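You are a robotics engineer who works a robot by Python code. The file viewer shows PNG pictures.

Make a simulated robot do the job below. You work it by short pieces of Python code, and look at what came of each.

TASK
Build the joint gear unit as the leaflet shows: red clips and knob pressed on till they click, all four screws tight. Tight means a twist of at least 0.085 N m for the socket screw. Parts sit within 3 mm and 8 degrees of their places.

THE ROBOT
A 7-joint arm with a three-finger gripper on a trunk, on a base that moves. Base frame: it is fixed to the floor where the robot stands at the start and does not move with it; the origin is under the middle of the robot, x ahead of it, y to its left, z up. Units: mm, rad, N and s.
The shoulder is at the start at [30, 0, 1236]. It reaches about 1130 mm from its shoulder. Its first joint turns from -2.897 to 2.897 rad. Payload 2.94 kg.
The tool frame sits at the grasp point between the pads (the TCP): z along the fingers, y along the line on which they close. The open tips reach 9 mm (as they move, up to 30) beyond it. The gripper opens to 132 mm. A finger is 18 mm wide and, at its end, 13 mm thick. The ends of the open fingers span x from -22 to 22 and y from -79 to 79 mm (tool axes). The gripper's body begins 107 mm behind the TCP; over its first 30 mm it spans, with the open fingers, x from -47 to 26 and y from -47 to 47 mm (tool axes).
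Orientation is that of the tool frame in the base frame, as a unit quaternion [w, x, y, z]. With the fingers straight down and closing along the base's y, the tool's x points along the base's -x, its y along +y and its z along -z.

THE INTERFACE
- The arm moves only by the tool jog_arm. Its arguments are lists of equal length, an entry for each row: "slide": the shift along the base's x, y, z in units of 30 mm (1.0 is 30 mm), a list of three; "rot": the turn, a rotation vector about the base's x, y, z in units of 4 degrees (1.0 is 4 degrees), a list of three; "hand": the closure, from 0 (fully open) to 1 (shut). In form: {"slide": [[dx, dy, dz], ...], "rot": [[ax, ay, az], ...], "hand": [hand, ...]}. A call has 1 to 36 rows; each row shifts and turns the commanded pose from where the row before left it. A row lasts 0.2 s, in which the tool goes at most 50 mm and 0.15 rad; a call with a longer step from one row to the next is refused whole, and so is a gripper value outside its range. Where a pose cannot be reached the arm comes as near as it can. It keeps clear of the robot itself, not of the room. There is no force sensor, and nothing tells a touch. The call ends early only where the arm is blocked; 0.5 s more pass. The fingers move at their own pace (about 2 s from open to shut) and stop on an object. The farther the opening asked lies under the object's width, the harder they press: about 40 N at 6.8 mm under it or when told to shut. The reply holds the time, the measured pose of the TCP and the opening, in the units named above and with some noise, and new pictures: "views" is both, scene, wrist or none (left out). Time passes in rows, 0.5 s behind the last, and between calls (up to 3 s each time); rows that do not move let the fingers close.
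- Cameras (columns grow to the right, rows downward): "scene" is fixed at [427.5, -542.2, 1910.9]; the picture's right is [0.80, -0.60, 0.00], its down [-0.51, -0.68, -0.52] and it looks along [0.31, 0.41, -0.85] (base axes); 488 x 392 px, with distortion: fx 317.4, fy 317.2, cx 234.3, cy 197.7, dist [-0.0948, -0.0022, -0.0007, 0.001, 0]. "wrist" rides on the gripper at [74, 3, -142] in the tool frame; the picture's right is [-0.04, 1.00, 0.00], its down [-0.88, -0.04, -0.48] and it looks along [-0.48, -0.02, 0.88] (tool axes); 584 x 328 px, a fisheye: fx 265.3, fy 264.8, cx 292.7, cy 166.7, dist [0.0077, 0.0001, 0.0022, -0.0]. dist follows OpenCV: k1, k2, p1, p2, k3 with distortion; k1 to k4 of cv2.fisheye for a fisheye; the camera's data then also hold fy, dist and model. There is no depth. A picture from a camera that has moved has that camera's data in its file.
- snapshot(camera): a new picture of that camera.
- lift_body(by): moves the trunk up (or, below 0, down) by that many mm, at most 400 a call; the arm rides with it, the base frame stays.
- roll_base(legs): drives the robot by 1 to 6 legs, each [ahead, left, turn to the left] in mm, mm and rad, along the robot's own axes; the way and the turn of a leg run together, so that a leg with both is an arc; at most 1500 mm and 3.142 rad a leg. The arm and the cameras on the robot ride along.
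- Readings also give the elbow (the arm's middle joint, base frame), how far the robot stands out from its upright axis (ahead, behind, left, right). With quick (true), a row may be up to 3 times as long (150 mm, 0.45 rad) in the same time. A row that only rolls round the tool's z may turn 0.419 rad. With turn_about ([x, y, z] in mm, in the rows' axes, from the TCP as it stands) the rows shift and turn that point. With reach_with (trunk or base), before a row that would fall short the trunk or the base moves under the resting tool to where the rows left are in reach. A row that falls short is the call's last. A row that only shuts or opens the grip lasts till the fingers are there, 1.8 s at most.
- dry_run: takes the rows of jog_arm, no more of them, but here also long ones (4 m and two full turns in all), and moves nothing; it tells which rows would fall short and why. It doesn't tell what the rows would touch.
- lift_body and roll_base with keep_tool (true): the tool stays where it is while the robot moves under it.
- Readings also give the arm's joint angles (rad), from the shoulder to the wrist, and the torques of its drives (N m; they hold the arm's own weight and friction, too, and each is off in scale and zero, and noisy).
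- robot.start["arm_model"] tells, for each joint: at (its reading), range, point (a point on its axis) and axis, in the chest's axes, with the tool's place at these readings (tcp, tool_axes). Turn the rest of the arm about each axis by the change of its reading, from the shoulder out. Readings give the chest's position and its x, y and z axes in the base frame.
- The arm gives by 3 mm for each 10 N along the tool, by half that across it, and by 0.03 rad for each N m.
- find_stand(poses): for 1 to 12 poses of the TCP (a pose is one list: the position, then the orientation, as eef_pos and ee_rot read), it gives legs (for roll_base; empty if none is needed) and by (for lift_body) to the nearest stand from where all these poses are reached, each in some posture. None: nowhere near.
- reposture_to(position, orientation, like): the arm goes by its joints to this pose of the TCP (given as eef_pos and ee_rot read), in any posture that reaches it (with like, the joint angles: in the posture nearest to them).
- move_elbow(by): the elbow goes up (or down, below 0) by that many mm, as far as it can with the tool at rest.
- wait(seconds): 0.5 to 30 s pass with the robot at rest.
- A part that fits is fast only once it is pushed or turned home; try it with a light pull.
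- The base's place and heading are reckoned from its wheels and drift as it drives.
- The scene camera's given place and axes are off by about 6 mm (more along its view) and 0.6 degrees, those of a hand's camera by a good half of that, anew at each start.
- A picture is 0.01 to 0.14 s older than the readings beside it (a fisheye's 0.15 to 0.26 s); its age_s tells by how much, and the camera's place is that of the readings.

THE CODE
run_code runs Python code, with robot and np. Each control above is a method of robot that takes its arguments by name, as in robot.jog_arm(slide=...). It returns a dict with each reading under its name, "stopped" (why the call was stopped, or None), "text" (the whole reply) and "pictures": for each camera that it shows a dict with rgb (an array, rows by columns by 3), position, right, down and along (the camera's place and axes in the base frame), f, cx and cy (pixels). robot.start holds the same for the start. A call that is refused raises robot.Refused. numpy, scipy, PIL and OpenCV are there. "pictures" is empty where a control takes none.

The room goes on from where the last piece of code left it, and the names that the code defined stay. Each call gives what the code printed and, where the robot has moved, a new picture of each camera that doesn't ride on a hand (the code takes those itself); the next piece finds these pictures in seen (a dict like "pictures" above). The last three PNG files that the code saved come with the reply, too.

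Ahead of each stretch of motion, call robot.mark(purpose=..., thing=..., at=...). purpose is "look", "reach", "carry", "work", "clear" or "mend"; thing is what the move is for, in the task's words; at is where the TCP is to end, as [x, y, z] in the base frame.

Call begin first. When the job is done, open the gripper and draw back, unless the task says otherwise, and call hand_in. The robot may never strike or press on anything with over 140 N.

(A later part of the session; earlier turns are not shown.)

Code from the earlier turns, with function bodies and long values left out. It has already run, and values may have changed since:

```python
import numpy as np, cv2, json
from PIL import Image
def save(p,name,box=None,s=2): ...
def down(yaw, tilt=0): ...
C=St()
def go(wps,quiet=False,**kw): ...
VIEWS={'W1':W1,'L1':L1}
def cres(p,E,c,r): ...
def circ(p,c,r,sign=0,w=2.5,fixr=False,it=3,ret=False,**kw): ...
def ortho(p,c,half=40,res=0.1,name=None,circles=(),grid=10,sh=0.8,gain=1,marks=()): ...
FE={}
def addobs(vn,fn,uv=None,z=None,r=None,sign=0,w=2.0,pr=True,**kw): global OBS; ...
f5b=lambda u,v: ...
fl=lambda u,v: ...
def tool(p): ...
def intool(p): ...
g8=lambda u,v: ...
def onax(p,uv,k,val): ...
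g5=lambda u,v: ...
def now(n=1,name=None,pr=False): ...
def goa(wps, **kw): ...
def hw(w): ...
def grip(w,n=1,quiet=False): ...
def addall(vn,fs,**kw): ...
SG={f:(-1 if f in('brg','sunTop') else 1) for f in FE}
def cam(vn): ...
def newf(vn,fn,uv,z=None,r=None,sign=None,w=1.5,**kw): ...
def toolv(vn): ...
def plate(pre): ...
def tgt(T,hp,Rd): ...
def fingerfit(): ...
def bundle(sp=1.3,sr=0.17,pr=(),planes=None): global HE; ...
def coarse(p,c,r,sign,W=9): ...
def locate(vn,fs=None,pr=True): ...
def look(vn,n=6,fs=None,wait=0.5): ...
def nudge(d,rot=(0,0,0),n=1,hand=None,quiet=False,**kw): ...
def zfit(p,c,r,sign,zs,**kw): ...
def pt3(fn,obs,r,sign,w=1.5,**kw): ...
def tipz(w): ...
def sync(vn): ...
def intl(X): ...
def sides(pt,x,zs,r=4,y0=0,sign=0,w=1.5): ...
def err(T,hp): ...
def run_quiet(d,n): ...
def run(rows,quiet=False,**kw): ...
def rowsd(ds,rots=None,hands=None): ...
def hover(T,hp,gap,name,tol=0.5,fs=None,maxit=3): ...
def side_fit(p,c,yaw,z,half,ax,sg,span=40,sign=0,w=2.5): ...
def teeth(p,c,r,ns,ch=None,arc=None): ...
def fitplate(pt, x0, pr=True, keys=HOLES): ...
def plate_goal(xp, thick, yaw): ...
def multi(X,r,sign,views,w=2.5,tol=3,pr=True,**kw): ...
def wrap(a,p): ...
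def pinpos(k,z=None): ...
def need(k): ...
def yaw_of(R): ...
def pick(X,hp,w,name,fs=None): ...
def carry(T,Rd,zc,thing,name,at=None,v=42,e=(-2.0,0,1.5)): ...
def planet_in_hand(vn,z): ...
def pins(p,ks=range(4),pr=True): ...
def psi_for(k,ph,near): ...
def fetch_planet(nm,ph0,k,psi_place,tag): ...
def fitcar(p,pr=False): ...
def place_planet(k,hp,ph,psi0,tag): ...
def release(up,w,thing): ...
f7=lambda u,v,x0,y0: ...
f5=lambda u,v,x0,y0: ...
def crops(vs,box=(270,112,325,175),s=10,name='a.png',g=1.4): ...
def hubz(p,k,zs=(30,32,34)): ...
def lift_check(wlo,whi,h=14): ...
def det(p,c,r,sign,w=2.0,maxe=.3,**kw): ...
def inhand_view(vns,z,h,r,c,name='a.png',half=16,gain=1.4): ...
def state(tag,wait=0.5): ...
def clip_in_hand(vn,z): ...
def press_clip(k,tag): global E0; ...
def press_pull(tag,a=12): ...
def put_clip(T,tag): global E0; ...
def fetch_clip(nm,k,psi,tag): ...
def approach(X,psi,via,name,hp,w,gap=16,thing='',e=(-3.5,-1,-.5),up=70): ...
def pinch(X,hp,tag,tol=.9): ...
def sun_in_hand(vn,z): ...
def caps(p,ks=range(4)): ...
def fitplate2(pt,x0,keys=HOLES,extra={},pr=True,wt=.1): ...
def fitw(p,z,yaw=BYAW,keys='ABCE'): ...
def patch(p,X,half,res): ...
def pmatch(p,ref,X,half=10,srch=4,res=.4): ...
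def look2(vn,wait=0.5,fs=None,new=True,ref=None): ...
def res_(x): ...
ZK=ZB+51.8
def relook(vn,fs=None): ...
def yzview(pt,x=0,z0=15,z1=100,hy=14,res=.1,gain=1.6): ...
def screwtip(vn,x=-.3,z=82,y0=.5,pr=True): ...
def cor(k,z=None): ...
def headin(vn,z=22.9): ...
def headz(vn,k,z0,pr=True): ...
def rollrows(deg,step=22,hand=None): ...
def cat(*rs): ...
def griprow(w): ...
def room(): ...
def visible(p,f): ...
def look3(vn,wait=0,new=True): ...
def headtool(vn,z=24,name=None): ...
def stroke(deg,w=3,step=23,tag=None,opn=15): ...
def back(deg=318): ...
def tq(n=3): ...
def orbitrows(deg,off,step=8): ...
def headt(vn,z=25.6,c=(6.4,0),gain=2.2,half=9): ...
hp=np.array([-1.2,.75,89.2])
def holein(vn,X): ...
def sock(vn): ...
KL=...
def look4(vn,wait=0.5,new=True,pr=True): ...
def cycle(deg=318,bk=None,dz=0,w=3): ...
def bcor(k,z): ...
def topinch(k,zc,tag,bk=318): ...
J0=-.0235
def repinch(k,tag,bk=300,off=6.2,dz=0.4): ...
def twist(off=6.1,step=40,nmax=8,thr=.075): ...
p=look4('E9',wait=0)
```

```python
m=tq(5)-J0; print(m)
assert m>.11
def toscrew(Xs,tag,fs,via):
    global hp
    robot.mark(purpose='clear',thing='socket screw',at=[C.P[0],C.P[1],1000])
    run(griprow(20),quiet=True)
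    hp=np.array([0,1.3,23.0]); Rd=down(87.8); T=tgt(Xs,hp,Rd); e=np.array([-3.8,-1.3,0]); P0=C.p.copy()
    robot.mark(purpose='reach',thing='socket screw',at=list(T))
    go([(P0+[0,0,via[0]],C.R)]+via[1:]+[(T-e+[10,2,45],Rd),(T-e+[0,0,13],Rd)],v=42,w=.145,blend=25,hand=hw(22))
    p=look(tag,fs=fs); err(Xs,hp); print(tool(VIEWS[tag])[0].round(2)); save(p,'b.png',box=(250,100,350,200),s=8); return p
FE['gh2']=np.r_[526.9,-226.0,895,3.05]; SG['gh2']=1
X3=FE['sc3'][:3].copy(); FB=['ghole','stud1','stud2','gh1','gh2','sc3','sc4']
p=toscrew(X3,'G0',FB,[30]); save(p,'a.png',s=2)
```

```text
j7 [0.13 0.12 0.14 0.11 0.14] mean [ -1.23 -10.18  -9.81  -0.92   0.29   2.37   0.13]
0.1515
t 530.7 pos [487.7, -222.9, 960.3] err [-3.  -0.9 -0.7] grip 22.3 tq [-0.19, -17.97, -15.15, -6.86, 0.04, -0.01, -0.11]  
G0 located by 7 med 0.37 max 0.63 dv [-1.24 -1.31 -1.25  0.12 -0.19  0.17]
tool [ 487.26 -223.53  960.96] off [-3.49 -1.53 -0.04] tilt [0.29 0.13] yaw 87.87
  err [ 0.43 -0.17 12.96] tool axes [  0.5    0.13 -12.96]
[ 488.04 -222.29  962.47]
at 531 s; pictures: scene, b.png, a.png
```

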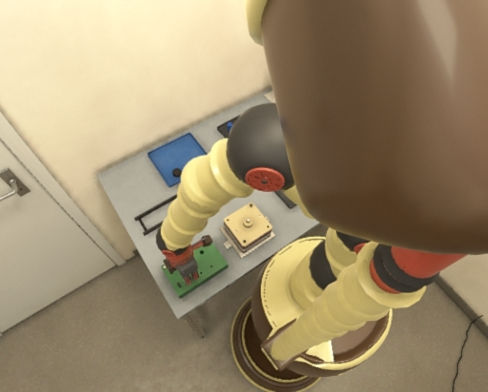

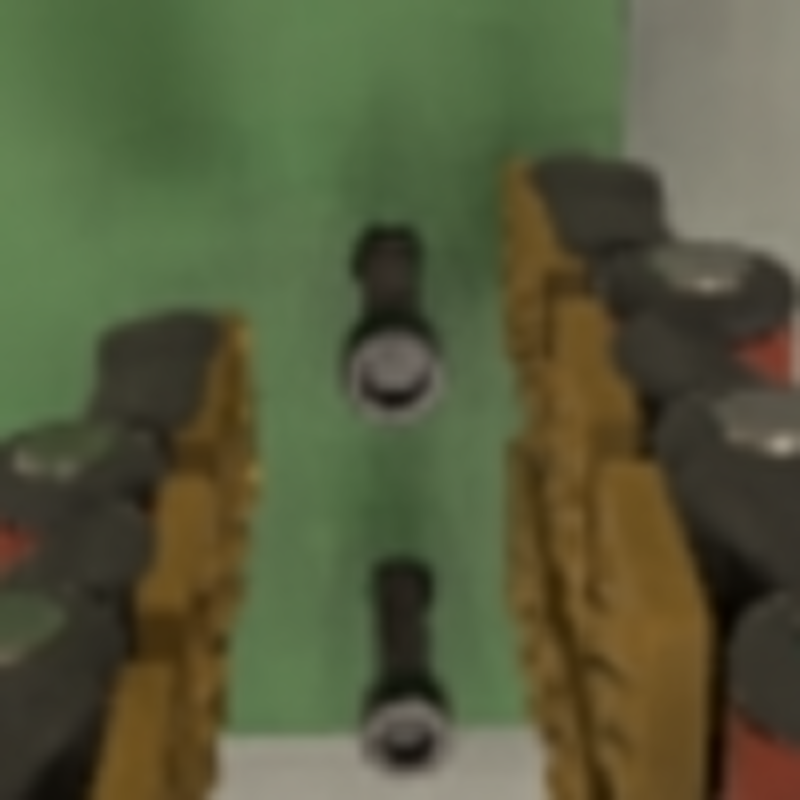

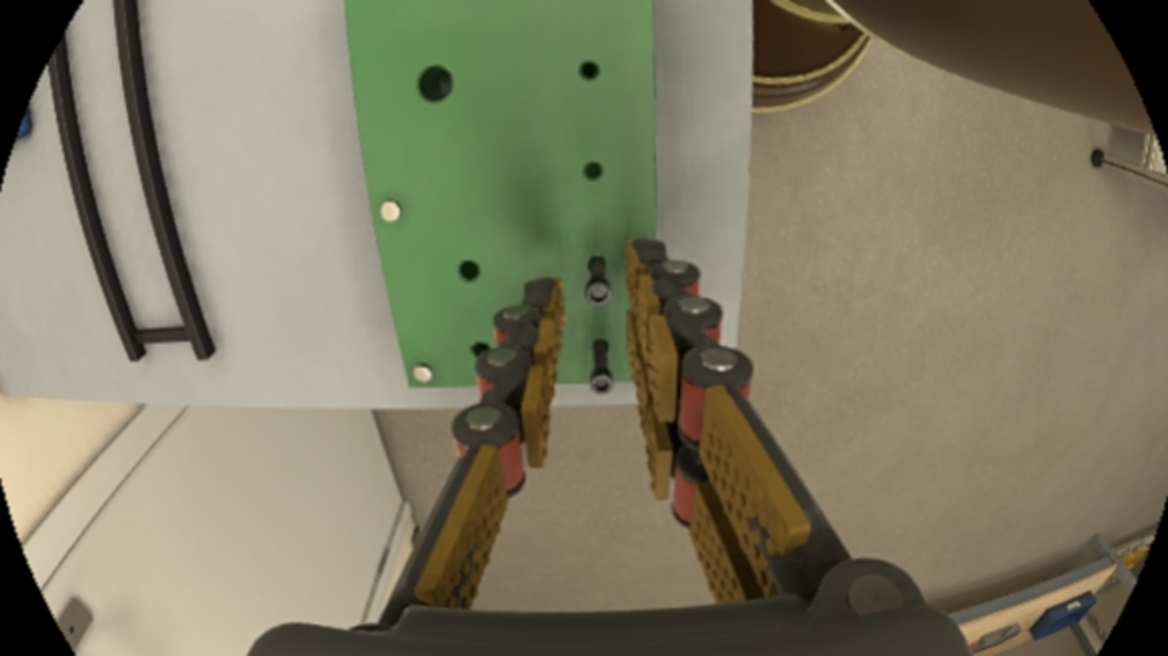

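```python
def pickscrew(Xs,tag,fs,name,k):
    global hp
    d=C.P+C.Ra@hp-Xs
    run(rowsd([[-d[0],-d[1],-d[2]*.65],[0,0,-d[2]*.35]]),quiet=True)
    p=look(tag+'1',fs=fs); x_=intl(Xs); c_=circ(intool(VIEWS[tag+'1']),[0,1.2,x_[2]],3,1,w=2.5); print(x_.round(2),c_)
    assert abs(c_[0][0])<1.1 and 21<x_[2]<25.5
    grip(3); fs=[f for f in fs if f!=name]
    robot.mark(purpose='carry',thing='socket screw',at=list(cor(k,ZK+32)))
    r=run(rowsd([[0,0,2],[0,0,5],[0,0,9],[0,0,13],[0,0,16],[0,0,14]]))
    p=look(tag+'2',fs=fs); s_=sock(tag+'2'); zh=22.9+s_[0]/.48; print('socket',s_,'head top z',zh)
    t_=screwtip(tag+'2',z=zh+65); hp=t_.copy(); save(p,'b.png',box=(250,90,350,190),s=8); return zh
zh=pickscrew(X3,'G',FB,'sc3','B')
```

```text
G1 located by 5 med 0.21 max 1.1 dv [0.9  0.44 0.67 0.11 0.   0.1 ]
tool [ 487.18 -222.83  948.17] off [-3.14 -1.    0.13] tilt [0.08 0.07] yaw 87.79
[-0.25  1.82 23.17] (array([-0.29003195,  1.81812621, 23.17019396]), np.float64(3.1273491416552788), 0.09, 45)
t 534.0 pos [486.8, -222.7, 947.5] err [-3.5 -0.9 -0.5] grip 7.0 tq [0.4, -17.61, -14.94, -6.91, 0.1, 0.05, -0.06]  
t 535.6 pos [487.3, -223.7, 1007.8] err [-3.  -1.9  0.8] grip 6.9 tq [0.23, -16.33, -15.1, -8.77, -0.11, 0.21, 0.01]  
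G2 located by 5 med 0.1 max 0.35 dv [ 0.15  0.32 -2.12 -0.01 -0.    0.09]
tool [ 486.62 -222.92 1006.77] off [-3.7  -1.09 -0.27] tilt [ 0.07 -0.17] yaw 87.77
socket [ 1.44  1.3  22.9 ] head top z 25.9
flank [np.float64(-1.77), np.float64(-1.76), np.float64(-1.74)] tip (array([-1.91695115,  0.85330222, 90.9       ]), 2.6, 0.13, 22)
at 536 s; pictures: scene, b.png
```

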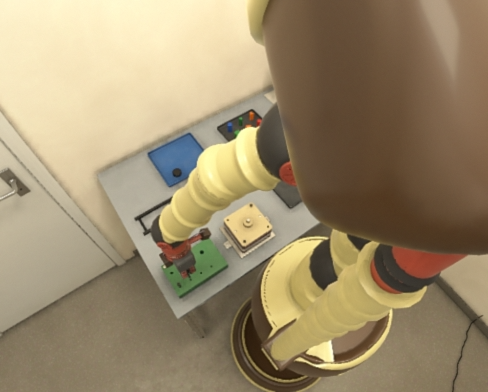

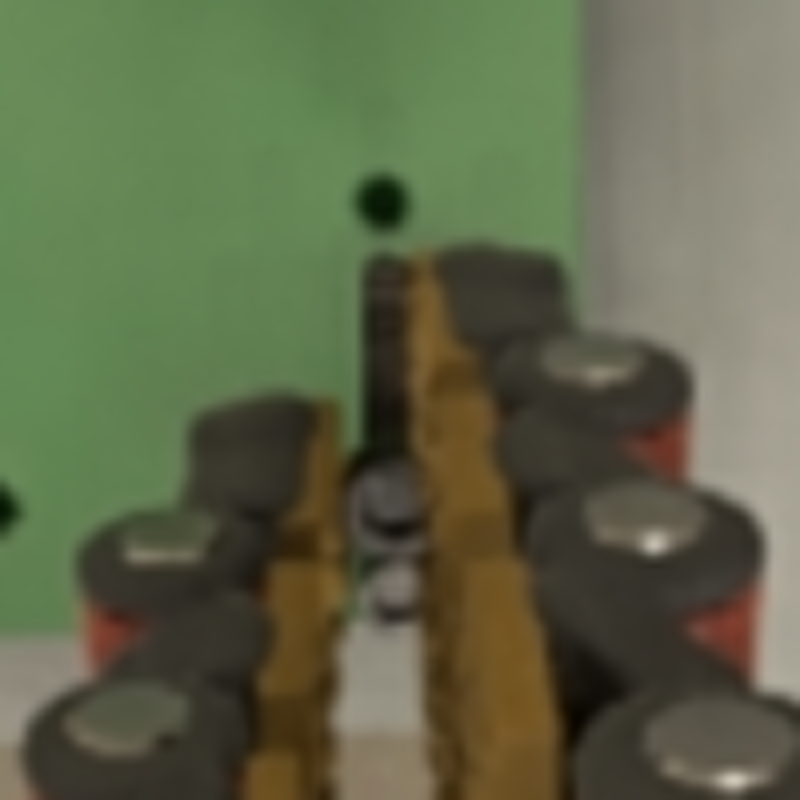

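```python
hp=np.array([-1.3,.85,89.1]); zh=24.1; KL.pop('kE',None)
def tohole(k,tag,via=[]):
    H=cor(k); Rd=down(87.8); T=tgt(H+[0,0,5],hp,Rd); e=np.array([-4.3,-1.3,-1.3])
    go([(np.r_[C.p[:2]+[12,0],1044],Rd)]+via+[(np.r_[T[:2],1046]-e,Rd),(T-e,Rd)],v=42,blend=18)
    KL.pop('k'+k,None)
    p=look4(tag); err(H,hp); h_=holein(tag,H); save(p,'a.png',s=2); save(p,'b.png',box=(250,90,350,190),s=8); print(sock(tag)); return h_
h_=tohole('B','G3')
```

```text
t 538.5 pos [798.3, -238.3, 1029.4] err [-3.  -0.3  0.4] grip 5.7 tq [-0.42, -9.54, -12.8, -8.24, 0.06, -0.02, -0.08]  
G3 ['kC', 'dt1', 'hub', 'sun'] res [0.3 0.4 0.4 1.3] tool [ 798.97 -238.78 1028.74] off [-2.34 -0.81 -0.28] tilt [ 0.11 -0.  ] yaw 88.0
  err [2.14 0.47 6.01] tool axes [ 2.14 -0.55 -6.01]
hole in tool [-3.02  0.78 95.11] (0.27, 24) map [-3.44  1.4  95.11]
[-0.33  0.72 22.9 ]
at 539 s; pictures: scene, a.png, b.png
```

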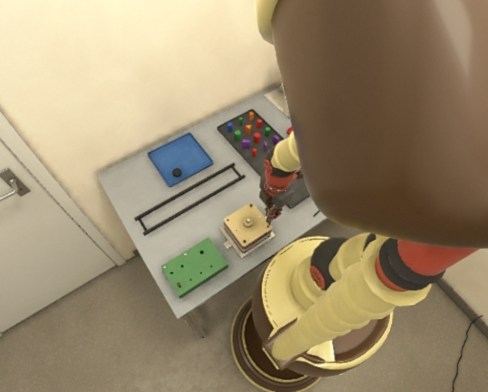

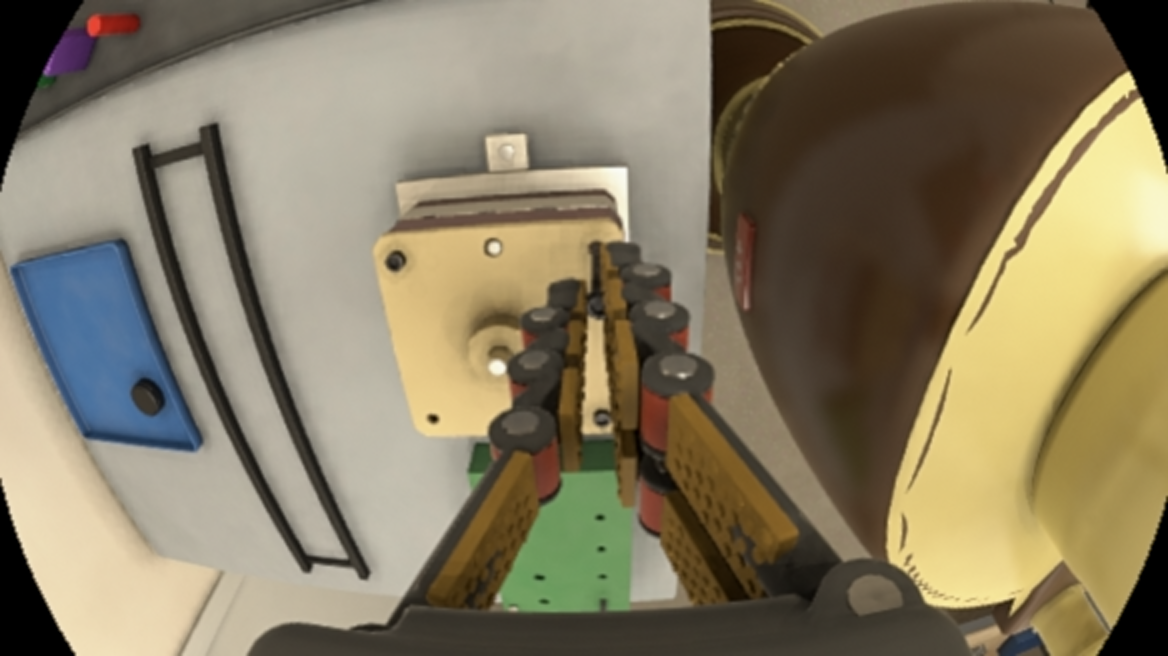

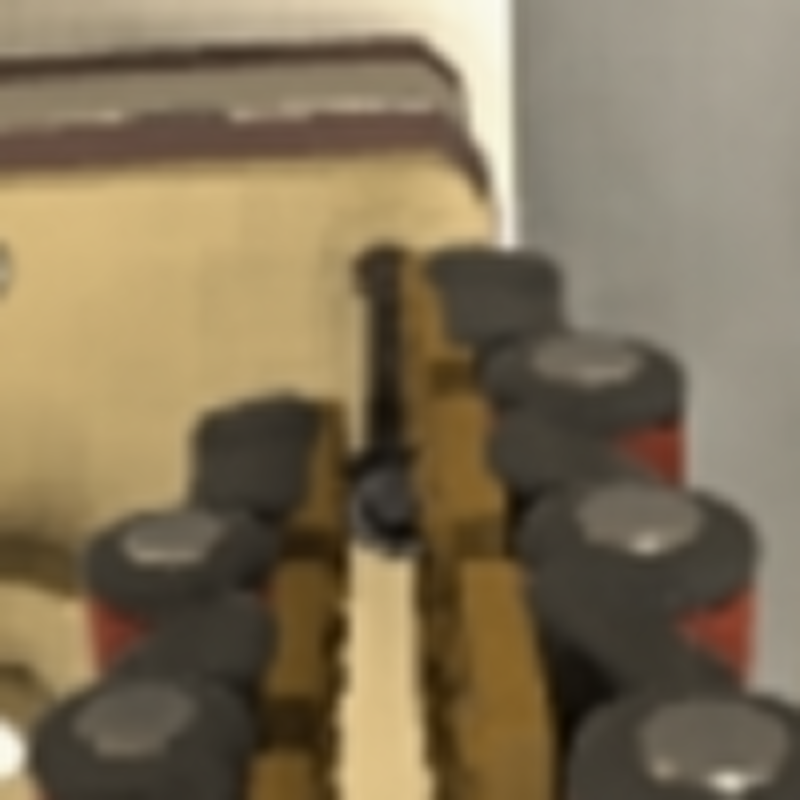

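```python
hp=np.array([-1.0,.85,88.4]); zh=23.4
run(rowsd([[-2.2,0,-3]]),quiet=True); p=look4('G4'); h_=holein('G4',cor('B')); err(cor('B'),hp)
d=C.Ra@np.r_[h_[:2]-hp[:2],0]; print(d); save(p,'a.png',box=(250,90,350,190),s=8)
assert np.abs(d).max()<1.2
E0=C.e[2]; run(rowsd([[d[0]*.7,d[1]*.7,-2],[0,0,-3],[0,0,-3.5]]))
p=look4('G5'); err(cor('B'),hp); print('force',(C.e[2]-E0)/.3,sock('G4'),sock('G5')); save(p,'b.png',box=(250,90,350,190),s=8)
```

```text
G4 ['kC', 'dt1', 'sun'] res [0.1 0.3 1. ] tool [ 797.56 -238.67 1026.16] off [-1.54 -0.71  0.13] tilt [0.19 0.11] yaw 87.9
hole in tool [-1.27  1.59 92.53] (0.15, 24) map [-2.13  1.64 92.53]
  err [1.15 0.74 4.13] tool axes [ 1.13 -0.79 -4.13]
[-0.2917108  -0.7305716  -0.00234361]
t 541.2 pos [793.9, -238.6, 1017.9] err [-5.  -0.1  0.4] grip 5.7 tq [-0.1, -9.01, -12.3, -7.41, -0.13, 0.07, 0.01]  
G5 ['kC', 'dt1', 'hub', 'sun'] res [0.  0.5 0.3 0.9] tool [ 795.94 -239.87 1018.94] off [-2.96 -1.39  1.41] tilt [0.31 0.13] yaw 87.8
  err [-0.29 -0.41 -3.09] tool axes [-0.29  0.43  3.09]
force 4.2554920809508685 [-0.25  0.74 22.9 ] [-0.24  0.74 22.9 ]
at 542 s; pictures: scene, a.png, b.png
```

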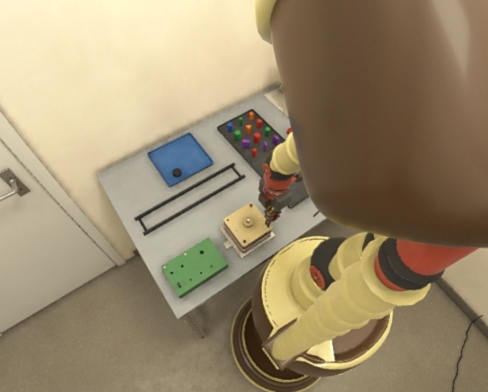

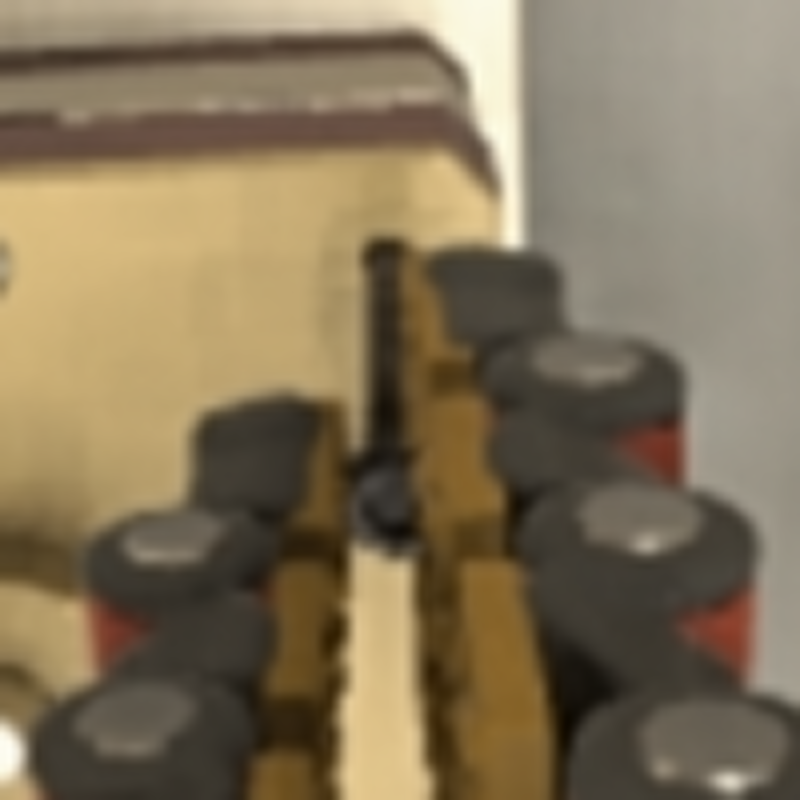

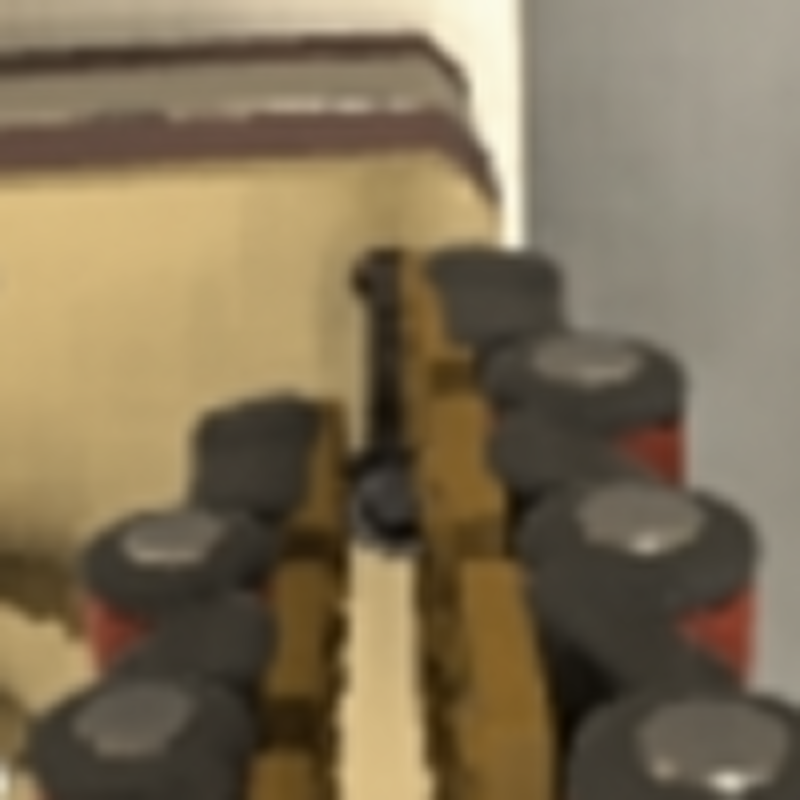

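```python
def slidein(k,tag,zc=966.9):
    r=run(rowsd([[0,0,-3],[0,0,-5]])); assert r['eef_pos'][2]-C.p[2]<2.2,'blocked'
    S=bcor(k,ZK); d=S[:2]+[0,.5]-C.P[:2]; h=zc-C.p[2]; print(d)
    r=run(rowsd([[d[0]*f,d[1]*f,h*f] for f in(.2,.29,.27,.15,.09)]))
    p=look4(tag); print('hole in tool',intl(S).round(2),sock(tag),room()); save(p,'b.png',box=(250,100,350,200),s=8); return S
S=slidein('B','G6')
```

```text
t 542.5 pos [795.8, -240.4, 1010.6] err [-3.1 -1.9  1.1] grip 5.7 tq [0.76, -8.73, -11.48, -7.52, -0.28, 0.27, -0.01]  
[-0.41072764 -0.21970119]
t 543.9 pos [795.5, -238.6, 967.7] err [-3.   0.1  0.8] grip 5.7 tq [0.62, -9.51, -10.38, -3.63, -0.1, 1.13, 0.0]  
G6 ['kC', 'dt1', 'sun'] res [0.1 0.2 1.7] tool [ 796.81 -239.33  967.53] off [-1.68 -0.64  0.63] tilt [0.14 0.46] yaw 87.9
hole in tool [-1.31  1.57 33.89] [ 0.03  0.8  22.9 ] [269.97771307 -70.01544256]
at 544 s; pictures: scene, b.png
```

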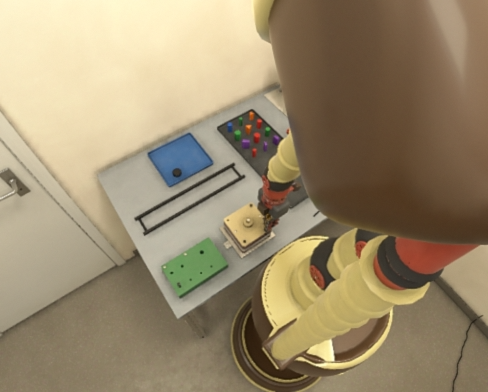

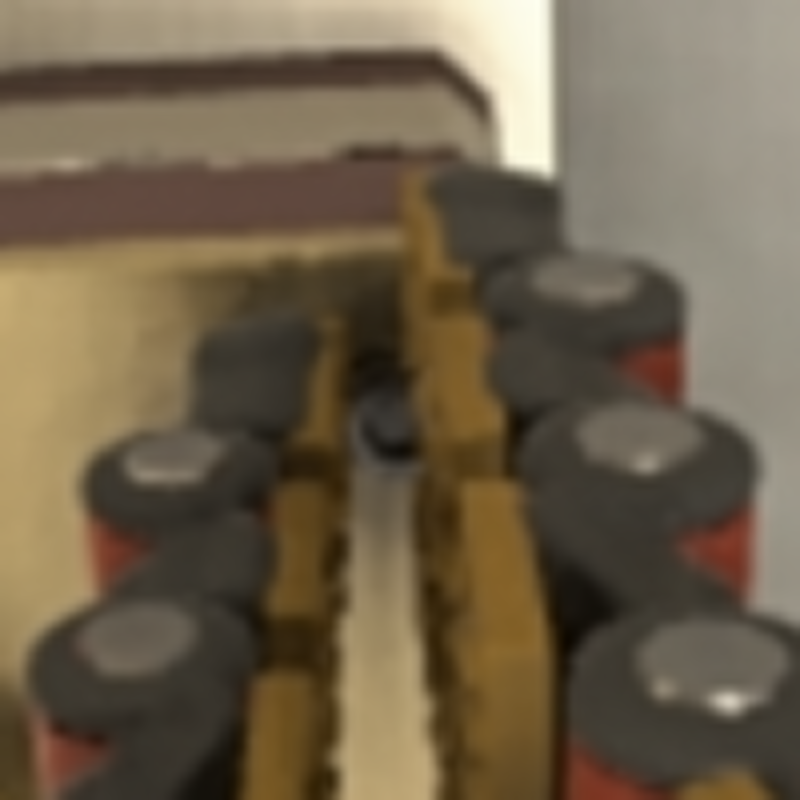

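```python
def rundown(k,tag,dxy,total=1490,zc=966.1):
    robot.mark(purpose='work',thing='socket screw',at=list(cor(k,ZK+31)))
    nudge([dxy[0],dxy[1],zc-C.p[2]],quiet=True)
    a=room()[0]-12; r=run(rollrows(a,step=20)); tot=a; i=0; vs=[]
    while tot<total-20:
        run(griprow(16),quiet=True); i+=1; vn=tag+str(i); p=look4(vn,wait=0); vs.append(vn)
        x_=intl(bcor(k,ZK)); print('   hole in tool',x_.round(2))
        a=min(318,total-tot); back(a); r=stroke(a); tot+=a
        if r['grip_width']<4: print('slipped'); break
    Image.fromarray(np.hstack([headtool(v,toolv(v)[0][2]-ZK-6) for v in vs])).save('a.png'); print('total',tot)
rundown('B','B',[-.4,-.9])
```

```text
t 548.0 pos [795.2, -240.4, 966.9] err [-2.9 -0.8  0.8] grip 4.6 tq [0.23, -11.09, -11.74, -5.12, -0.23, 0.05, -0.01]  
B1 ['dt1', 'dt2', 'hub', 'sun'] res [0.4 0.3 0.4 1.9] tool [ 795.32 -239.97  966.66] off [-2.77 -0.37  0.56] tilt [0.14 0.29] yaw -170.5
   hole in tool [-0.8  -0.01 33.03]
stroke 318 t 557.1 grip 6.7 -> 6.1 tq [0.79, -12.77, -14.78, -6.55, -0.08, -0.03, -0.09] z 964.1 room [  10. -330.]
B2 ['dt1', 'dt2', 'hub', 'sun'] res [0.3 0.4 0.3 1.7] tool [ 796.17 -240.41  965.54] off [-1.92 -0.81 -0.56] tilt [0.12 0.52] yaw -170.2
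   hole in tool [-0.34 -0.78 31.91]
stroke 318 t 566.4 grip 5.7 -> 5.4 tq [0.91, -11.49, -13.64, -6.84, -0.28, 0.09, -0.01] z 965.1 room [  10. -330.]
B3 ['dt2', 'hub', 'sun'] res [0.2 0.1 1.4] tool [ 795.21 -241.04  964.8 ] off [-2.87 -1.45 -1.3 ] tilt [-0.07  0.34] yaw -170.5
   hole in tool [ 0.21  0.39 31.17]
stroke 318 t 575.7 grip 5.7 -> 5.0 tq [0.57, -12.92, -13.6, -6.3, -0.24, -0.24, -0.01] z 965.0 room [  10. -330.]
B4 ['dt1', 'dt2', 'hub', 'sun'] res [0.4 0.3 0.4 1.6] tool [ 796.04 -240.1   965.51] off [-2.05 -0.5  -0.59] tilt [-0.03  0.32] yaw -170.1
   hole in tool [-0.57 -0.61 31.88]
stroke 278.0222869343561 t 583.7 grip 5.7 -> 4.8 tq [1.12, -12.43, -13.13, -6.52, -0.17, -0.14, 0.02] z 965.4 room [  10. -330.]
total 1490.0
at 584 s; pictures: scene, a.png
```

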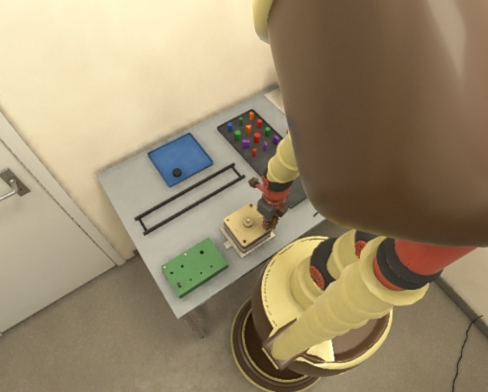

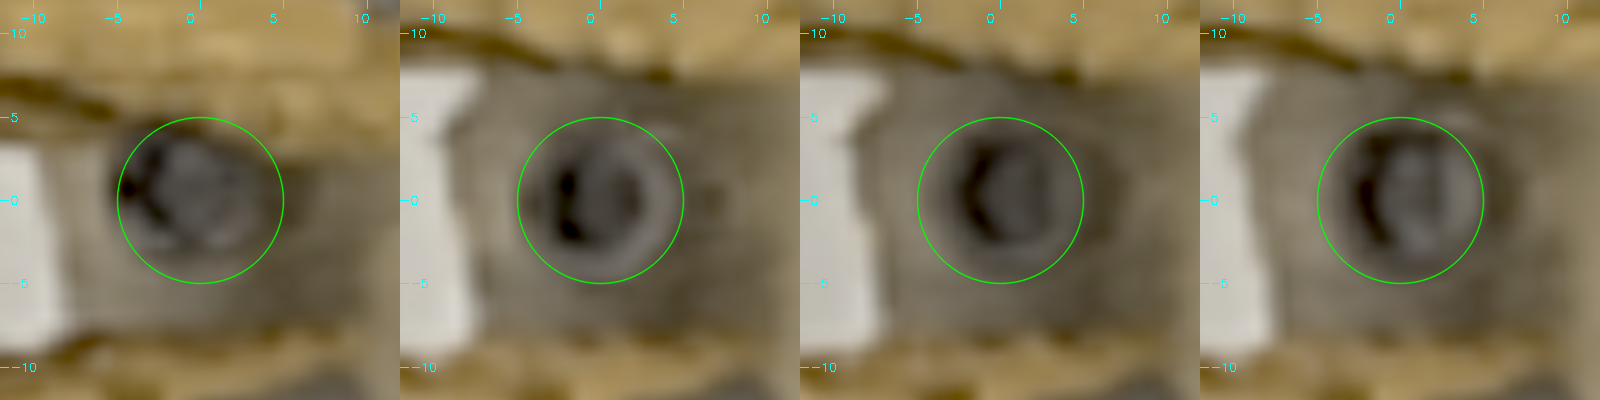

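```python
run(griprow(16),quiet=True); p=look4('B5'); save(p,'a.png',box=(250,100,350,200),s=8)
x_=topinch('B',965.5,'B6',bk=318)
```

```text
B5 ['dt1', 'dt2', 'hub', 'sun'] res [0.4 0.3 0.5 1.7] tool [ 795.77 -240.19  965.2 ] off [-2.31 -0.6  -0.9 ] tilt [0.08 0.2 ] yaw -169.8
B6a ['kC', 'dt1', 'dt2', 'hub', 'sun'] res [0.2 0.4 0.7 0.3 1.5] tool [ 796.05 -240.46  965.96] off [-2.04 -0.87 -0.14] tilt [0.27 0.26] yaw 148.1
B6b ['kC', 'dt1', 'dt2', 'hub', 'sun'] res [0.1 0.4 0.6 0.3 1.5] tool [ 792.58 -245.69  965.32] off [-1.65 -0.62 -0.18] tilt [0.2  0.24] yaw 148.0
head in tool [ 5.74 -0.23 26.73] [-0.36, -11.22, -12.66, -5.12, 0.11, 0.05, -0.07]
at 590 s; pictures: scene, a.png, b.png
```

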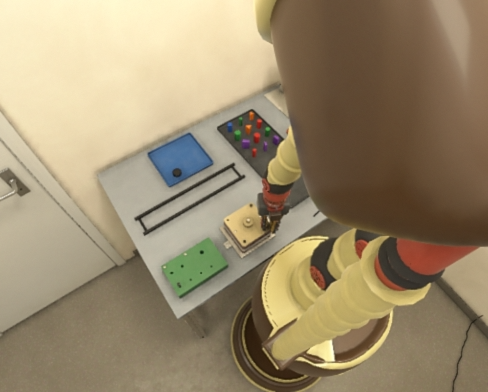

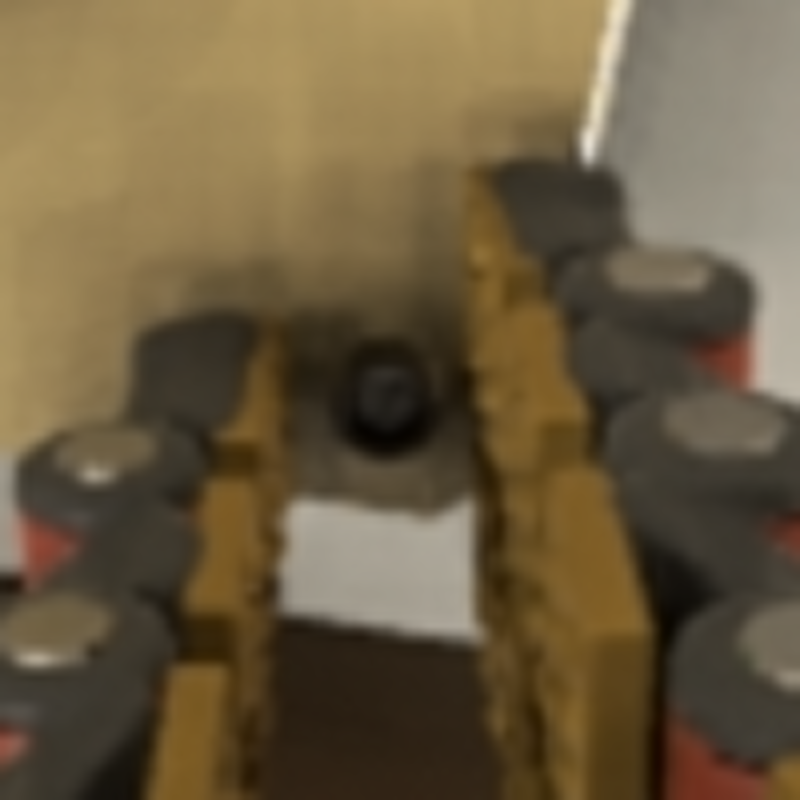

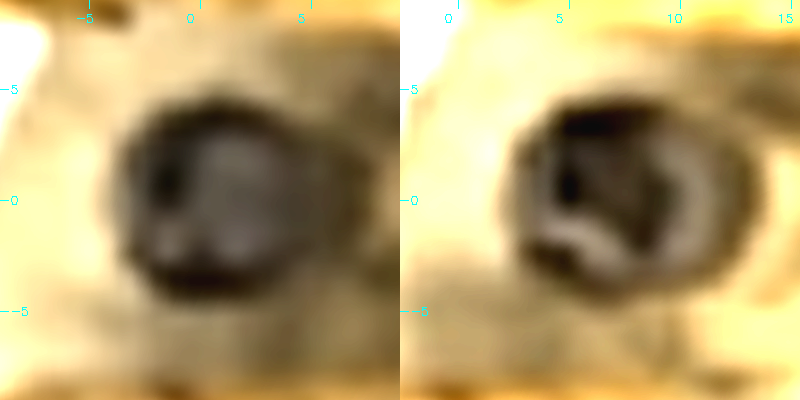

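```python
grip(0)
print(twist(off=6.3,step=32,nmax=10)); p=look4('B7',wait=0); save(p,'a.png',box=(250,100,350,200),s=8)
```

```text
t 591.6 pos [791.3, -246.4, 964.6] err [-2.9 -1.3 -0.9] grip 9.5 tq [-0.86, -11.13, -13.08, -6.9, 0.2, -0.24, -0.11]  
32 grip 8.5 j7 [-0.18] tq [-0.58, -12.11, -13.57, -7.51, -0.01, -0.43] z 964.9
64 grip 8.5 j7 [-0.12] tq [0.22, -12.36, -13.01, -5.45, 0.38, 0.21] z 965.7
96 grip 9.1 j7 [0.21 0.15 0.11 0.09] tq [0.64, -11.76, -11.59, -3.54, -0.14, 1.04] z 965.9
(96, np.float64(0.14350000000000002))
B7 ['kC', 'dt1', 'sun'] res [0.1 0.2 1. ] tool [ 789.69 -236.09  966.15] off [-2.94 -0.24  0.65] tilt [0.31 0.36] yaw 51.8
at 597 s; pictures: scene, a.png
```

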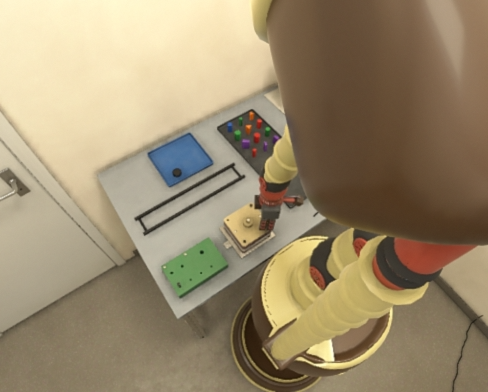

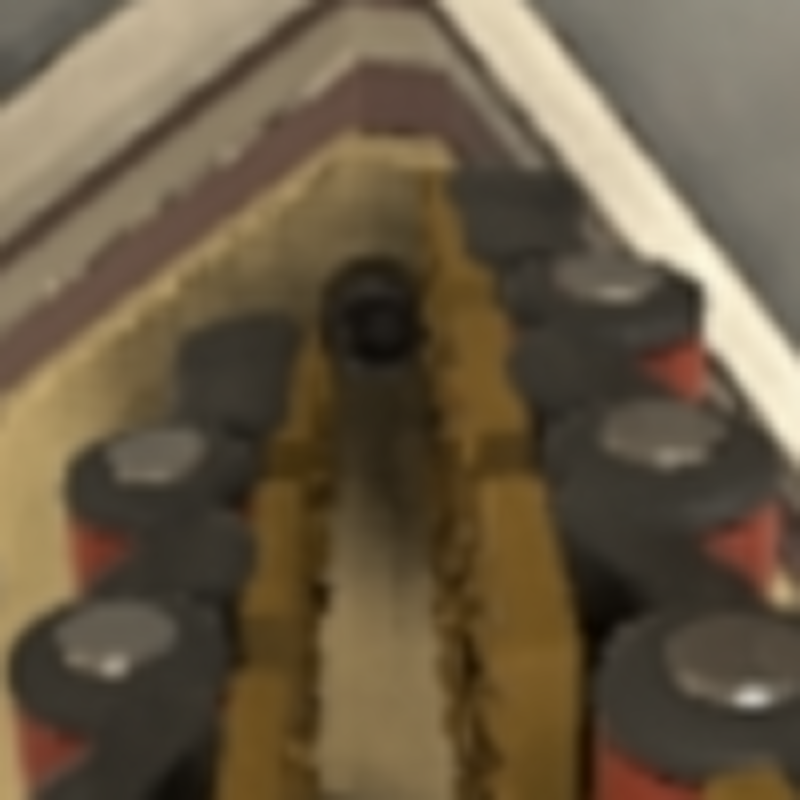

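```python
r=run(orbitrows(6,[7.5,0])); m=tq(6)-J0; print(m)
```

```text
t 597.2 pos [788.2, -234.9, 965.7] err [-5.   0.4  0.2] grip 9.1 tq [1.66, -10.74, -11.17, -3.93, -0.26, 0.97, 0.08]  
   j7 [-0.02  0.04  0.06 -0.06  0.02  0.06] mean [  1.5  -10.58 -10.98  -3.57  -0.3    0.98   0.02]
0.04016666666666667
at 600 s; pictures: scene
```

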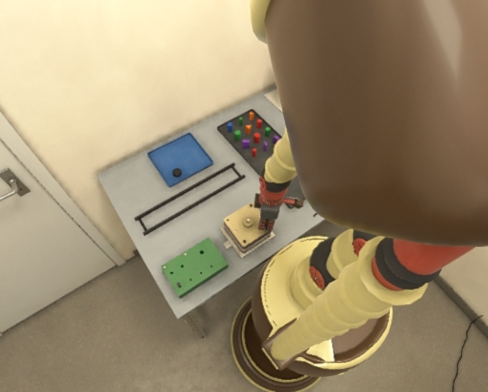

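```python
r=run(orbitrows(8,[7.5,0])); m=tq(4)-J0; print(m)
p=look4('B8',wait=0); save(p,'a.png',box=(250,100,350,200),s=8)
```

```text
t 601.1 pos [788.6, -232.5, 964.5] err [-5.3  2.1 -1. ] grip 9.1 tq [1.78, -11.41, -11.19, -2.4, -0.75, 1.52, 0.15]  
   j7 [-0.03  0.07  0.1   0.  ] mean [  1.97 -11.2  -11.12  -2.59  -0.51   1.62   0.04]
0.0585
B8 ['kC', 'sun'] res [0.2 0.8] tool [ 788.92 -233.98  965.  ] off [-5.02  0.57 -0.5 ] tilt [-0.21  0.32] yaw 37.4
at 603 s; pictures: scene, a.png
```

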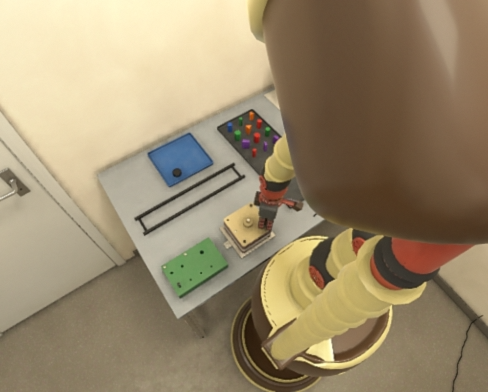

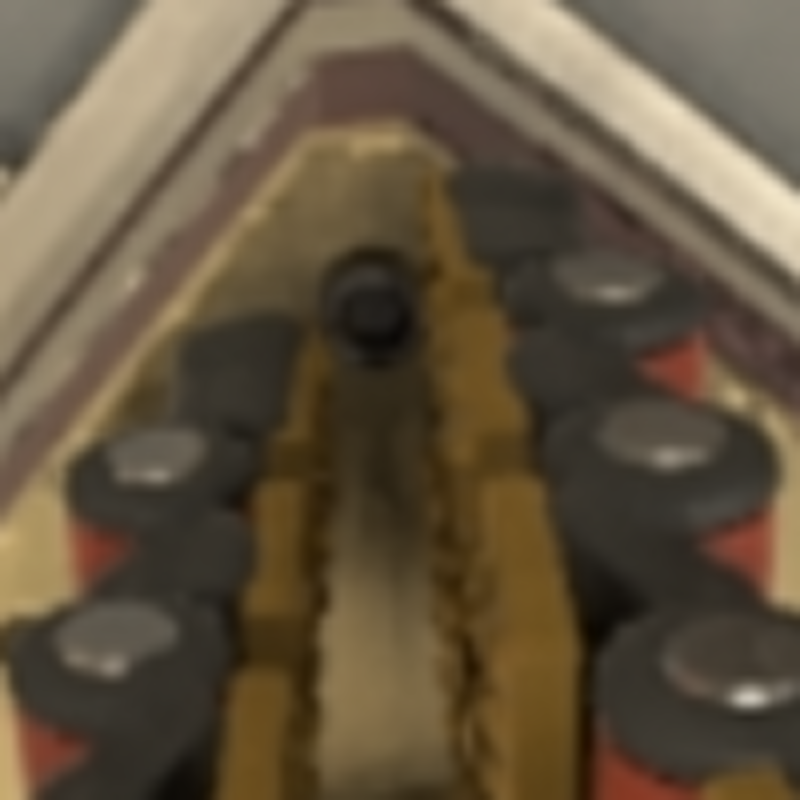

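```python
FE['gh3']=np.r_[486.9,-224.5,895,3.05]; SG['gh3']=1
X4=FE['sc4'][:3].copy(); FB=['ghole','stud1','stud2','gh2','gh3','sc4']
p=toscrew(X4,'I0',FB,[42,(np.array([640,-232,1008]),down(75))]); save(p,'a.png',s=2)
```

```text
t 607.3 pos [447.3, -220.3, 960.7] err [-3.4  0.2 -0.3] grip 21.9 tq [0.31, -20.95, -15.61, -7.57, 0.05, 0.08, -0.05]  
I0 located by 4 med 0.11 max 0.14 dv [-0.26 -0.16  0.74 -0.09  0.   -0.16]
tool [ 447.13 -221.84  961.25] off [-3.62 -1.34  0.25] tilt [ 0.38 -0.07] yaw 87.93
  err [ 0.34 -0.07 13.25] tool axes [  0.43   0.07 -13.25]
[ 447.39 -221.67  960.51]
at 608 s; pictures: scene, b.png, a.png
```

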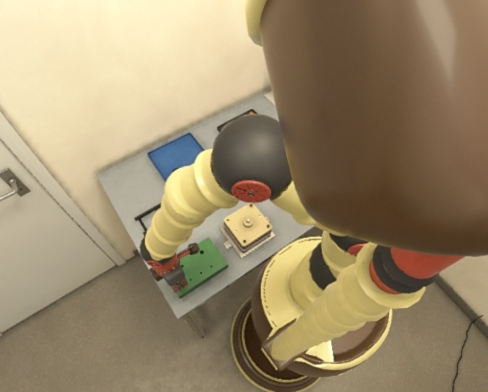

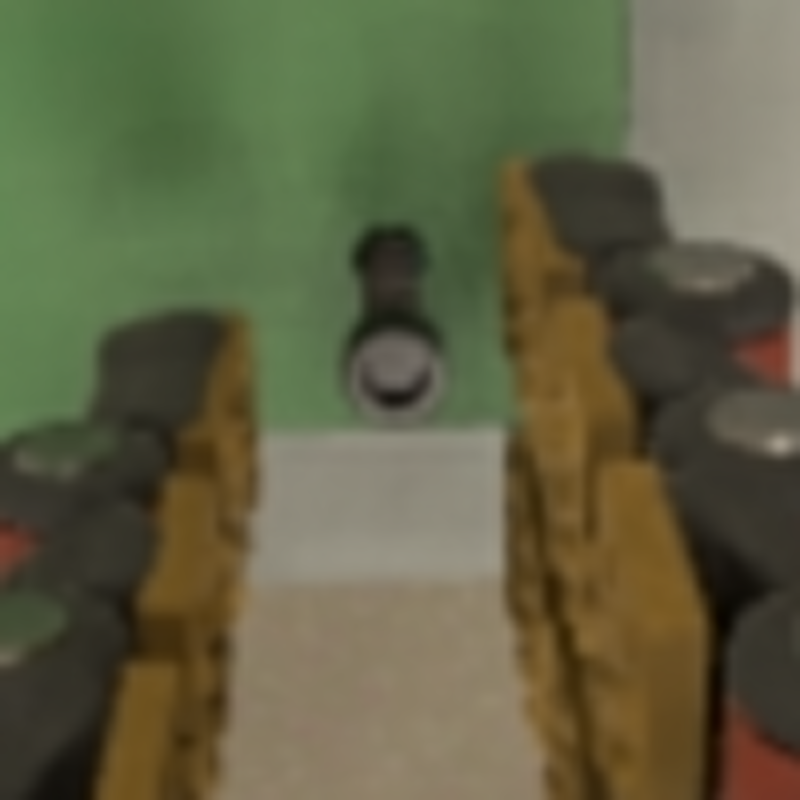

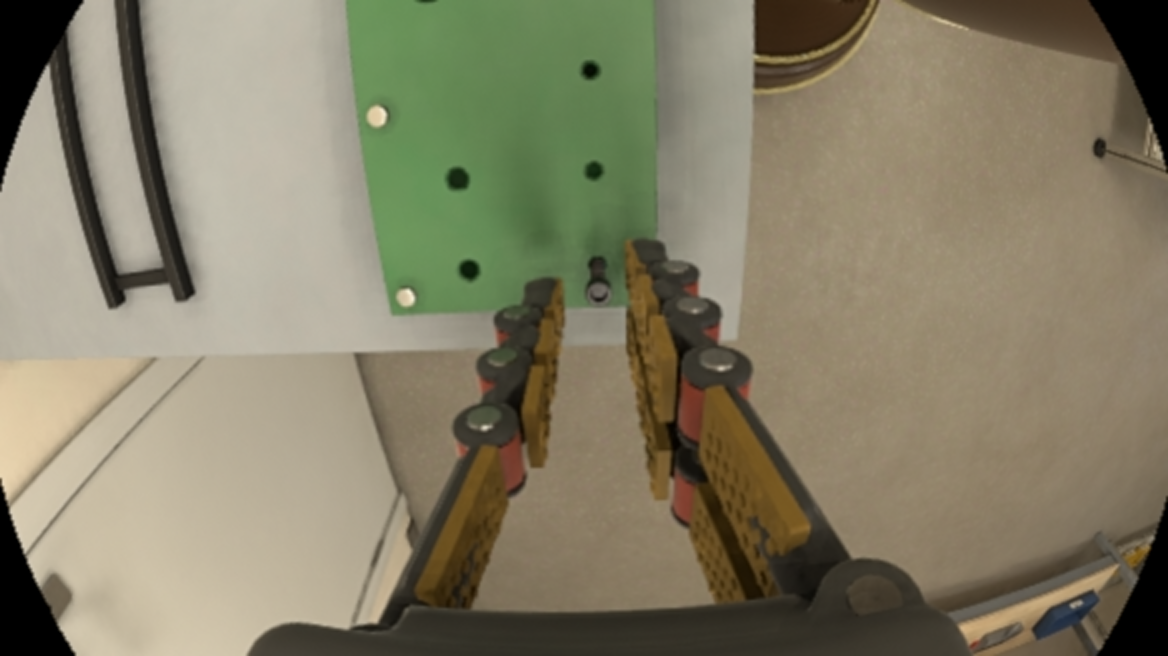

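```python
zh=pickscrew(X4,'I',FB,'sc4','C')
```

```text
I1 located by 3 med 0.02 max 0.03 dv [ 0.26 -1.    0.99  0.05  0.07  0.08]
tool [ 447.17 -221.12  948.32] off [-3.25 -0.69  0.57] tilt [0.22 0.07] yaw 87.99
[-0.29  2.02 23.31] (array([-0.30313713,  2.0036431 , 23.31417279]), np.float64(3.1291946581174934), 0.09, 47)
t 610.6 pos [447.5, -221.3, 948.2] err [-2.9 -0.9  0.5] grip 7.2 tq [-0.23, -19.97, -15.84, -7.71, 0.11, 0.1, -0.08]  
t 612.2 pos [447.2, -221.0, 1007.4] err [-3.2 -0.6  0.7] grip 7.2 tq [-0.28, -18.3, -15.47, -8.75, 0.02, 0.19, 0.02]  
I2 located by 4 med 0.14 max 0.17 dv [ 0.35  0.18  0.27 -0.07  0.11  0.09]
tool [ 447.46 -220.57 1008.04] off [-2.95 -0.14  1.29] tilt [-0.1   0.18] yaw 87.99
socket [-0.07  1.21 22.9 ] head top z 22.754166666666666
flank [np.float64(-1.86), np.float64(-1.93), np.float64(-2.1)] tip (array([-1.15088528,  0.651989  , 87.75416667]), 2.6, 0.1, 22)
at 613 s; pictures: scene, b.png
```

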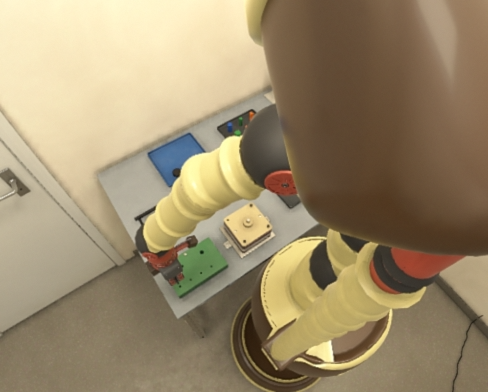

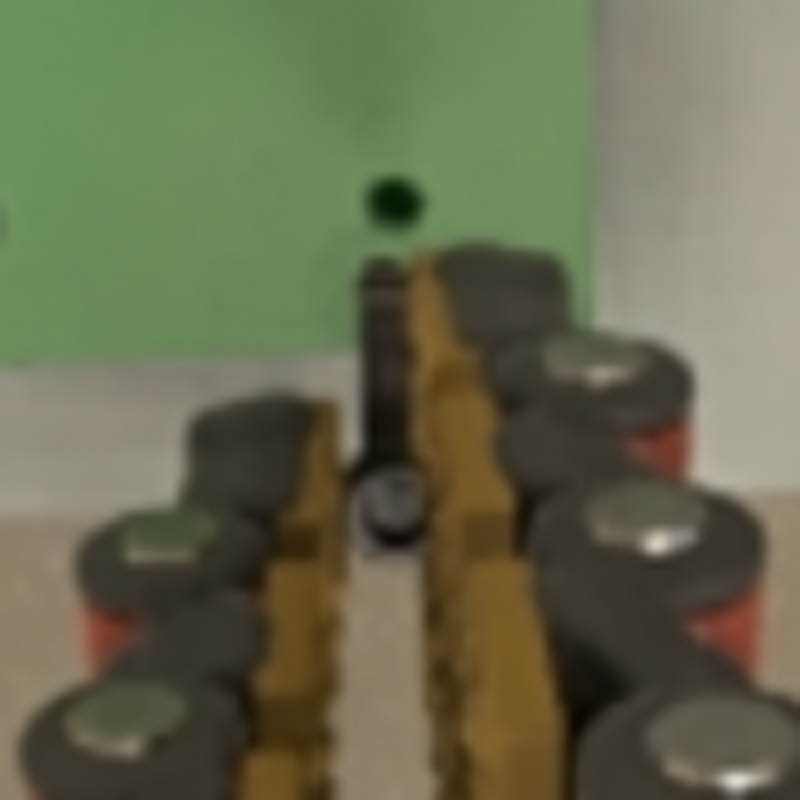

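```python
hp=np.array([-1.15,.65,87.9]); KL.pop('sun',None)
def tohole(k,tag,via=[],e=(-4.0,-1.3,-.8)):
    H=cor(k); Rd=down(87.8); T=tgt(H+[0,0,5],hp,Rd); e=np.array(e)
    go([(np.r_[C.p[:2]+[12,3],1044],Rd)]+via+[(np.r_[T[:2],1046]-e,Rd),(T-e,Rd)],v=42,blend=18)
    p=look4(tag); err(H,hp); h_=holein(tag,H); save(p,'a.png',s=2); save(p,'b.png',box=(250,90,350,190),s=8); print(sock(tag)); return h_
KL.pop('kC',None); h_=tohole('C','I3')
```

```text
t 615.0 pos [702.7, -138.2, 1025.7] err [-3.8 -1.6 -1.6] grip 7.2 tq [0.22, -15.72, -15.0, -8.85, 0.11, -0.01, 0.0]  
I3 ['dt1', 'dt2', 'hub'] res [0.3 0.1 0.4] tool [ 703.26 -138.24 1025.92] off [-3.24 -1.6  -1.41] tilt [0.3  0.19] yaw 88.0
  err [ 1.22 -0.01  4.39] tool axes [ 1.24 -0.04 -4.38]
hole in tool [-1.63  0.28 92.28] (0.11, 24) map [-2.39  0.69 92.28]
[-0.29  1.31 22.9 ]
at 616 s; pictures: scene, a.png, b.png
```

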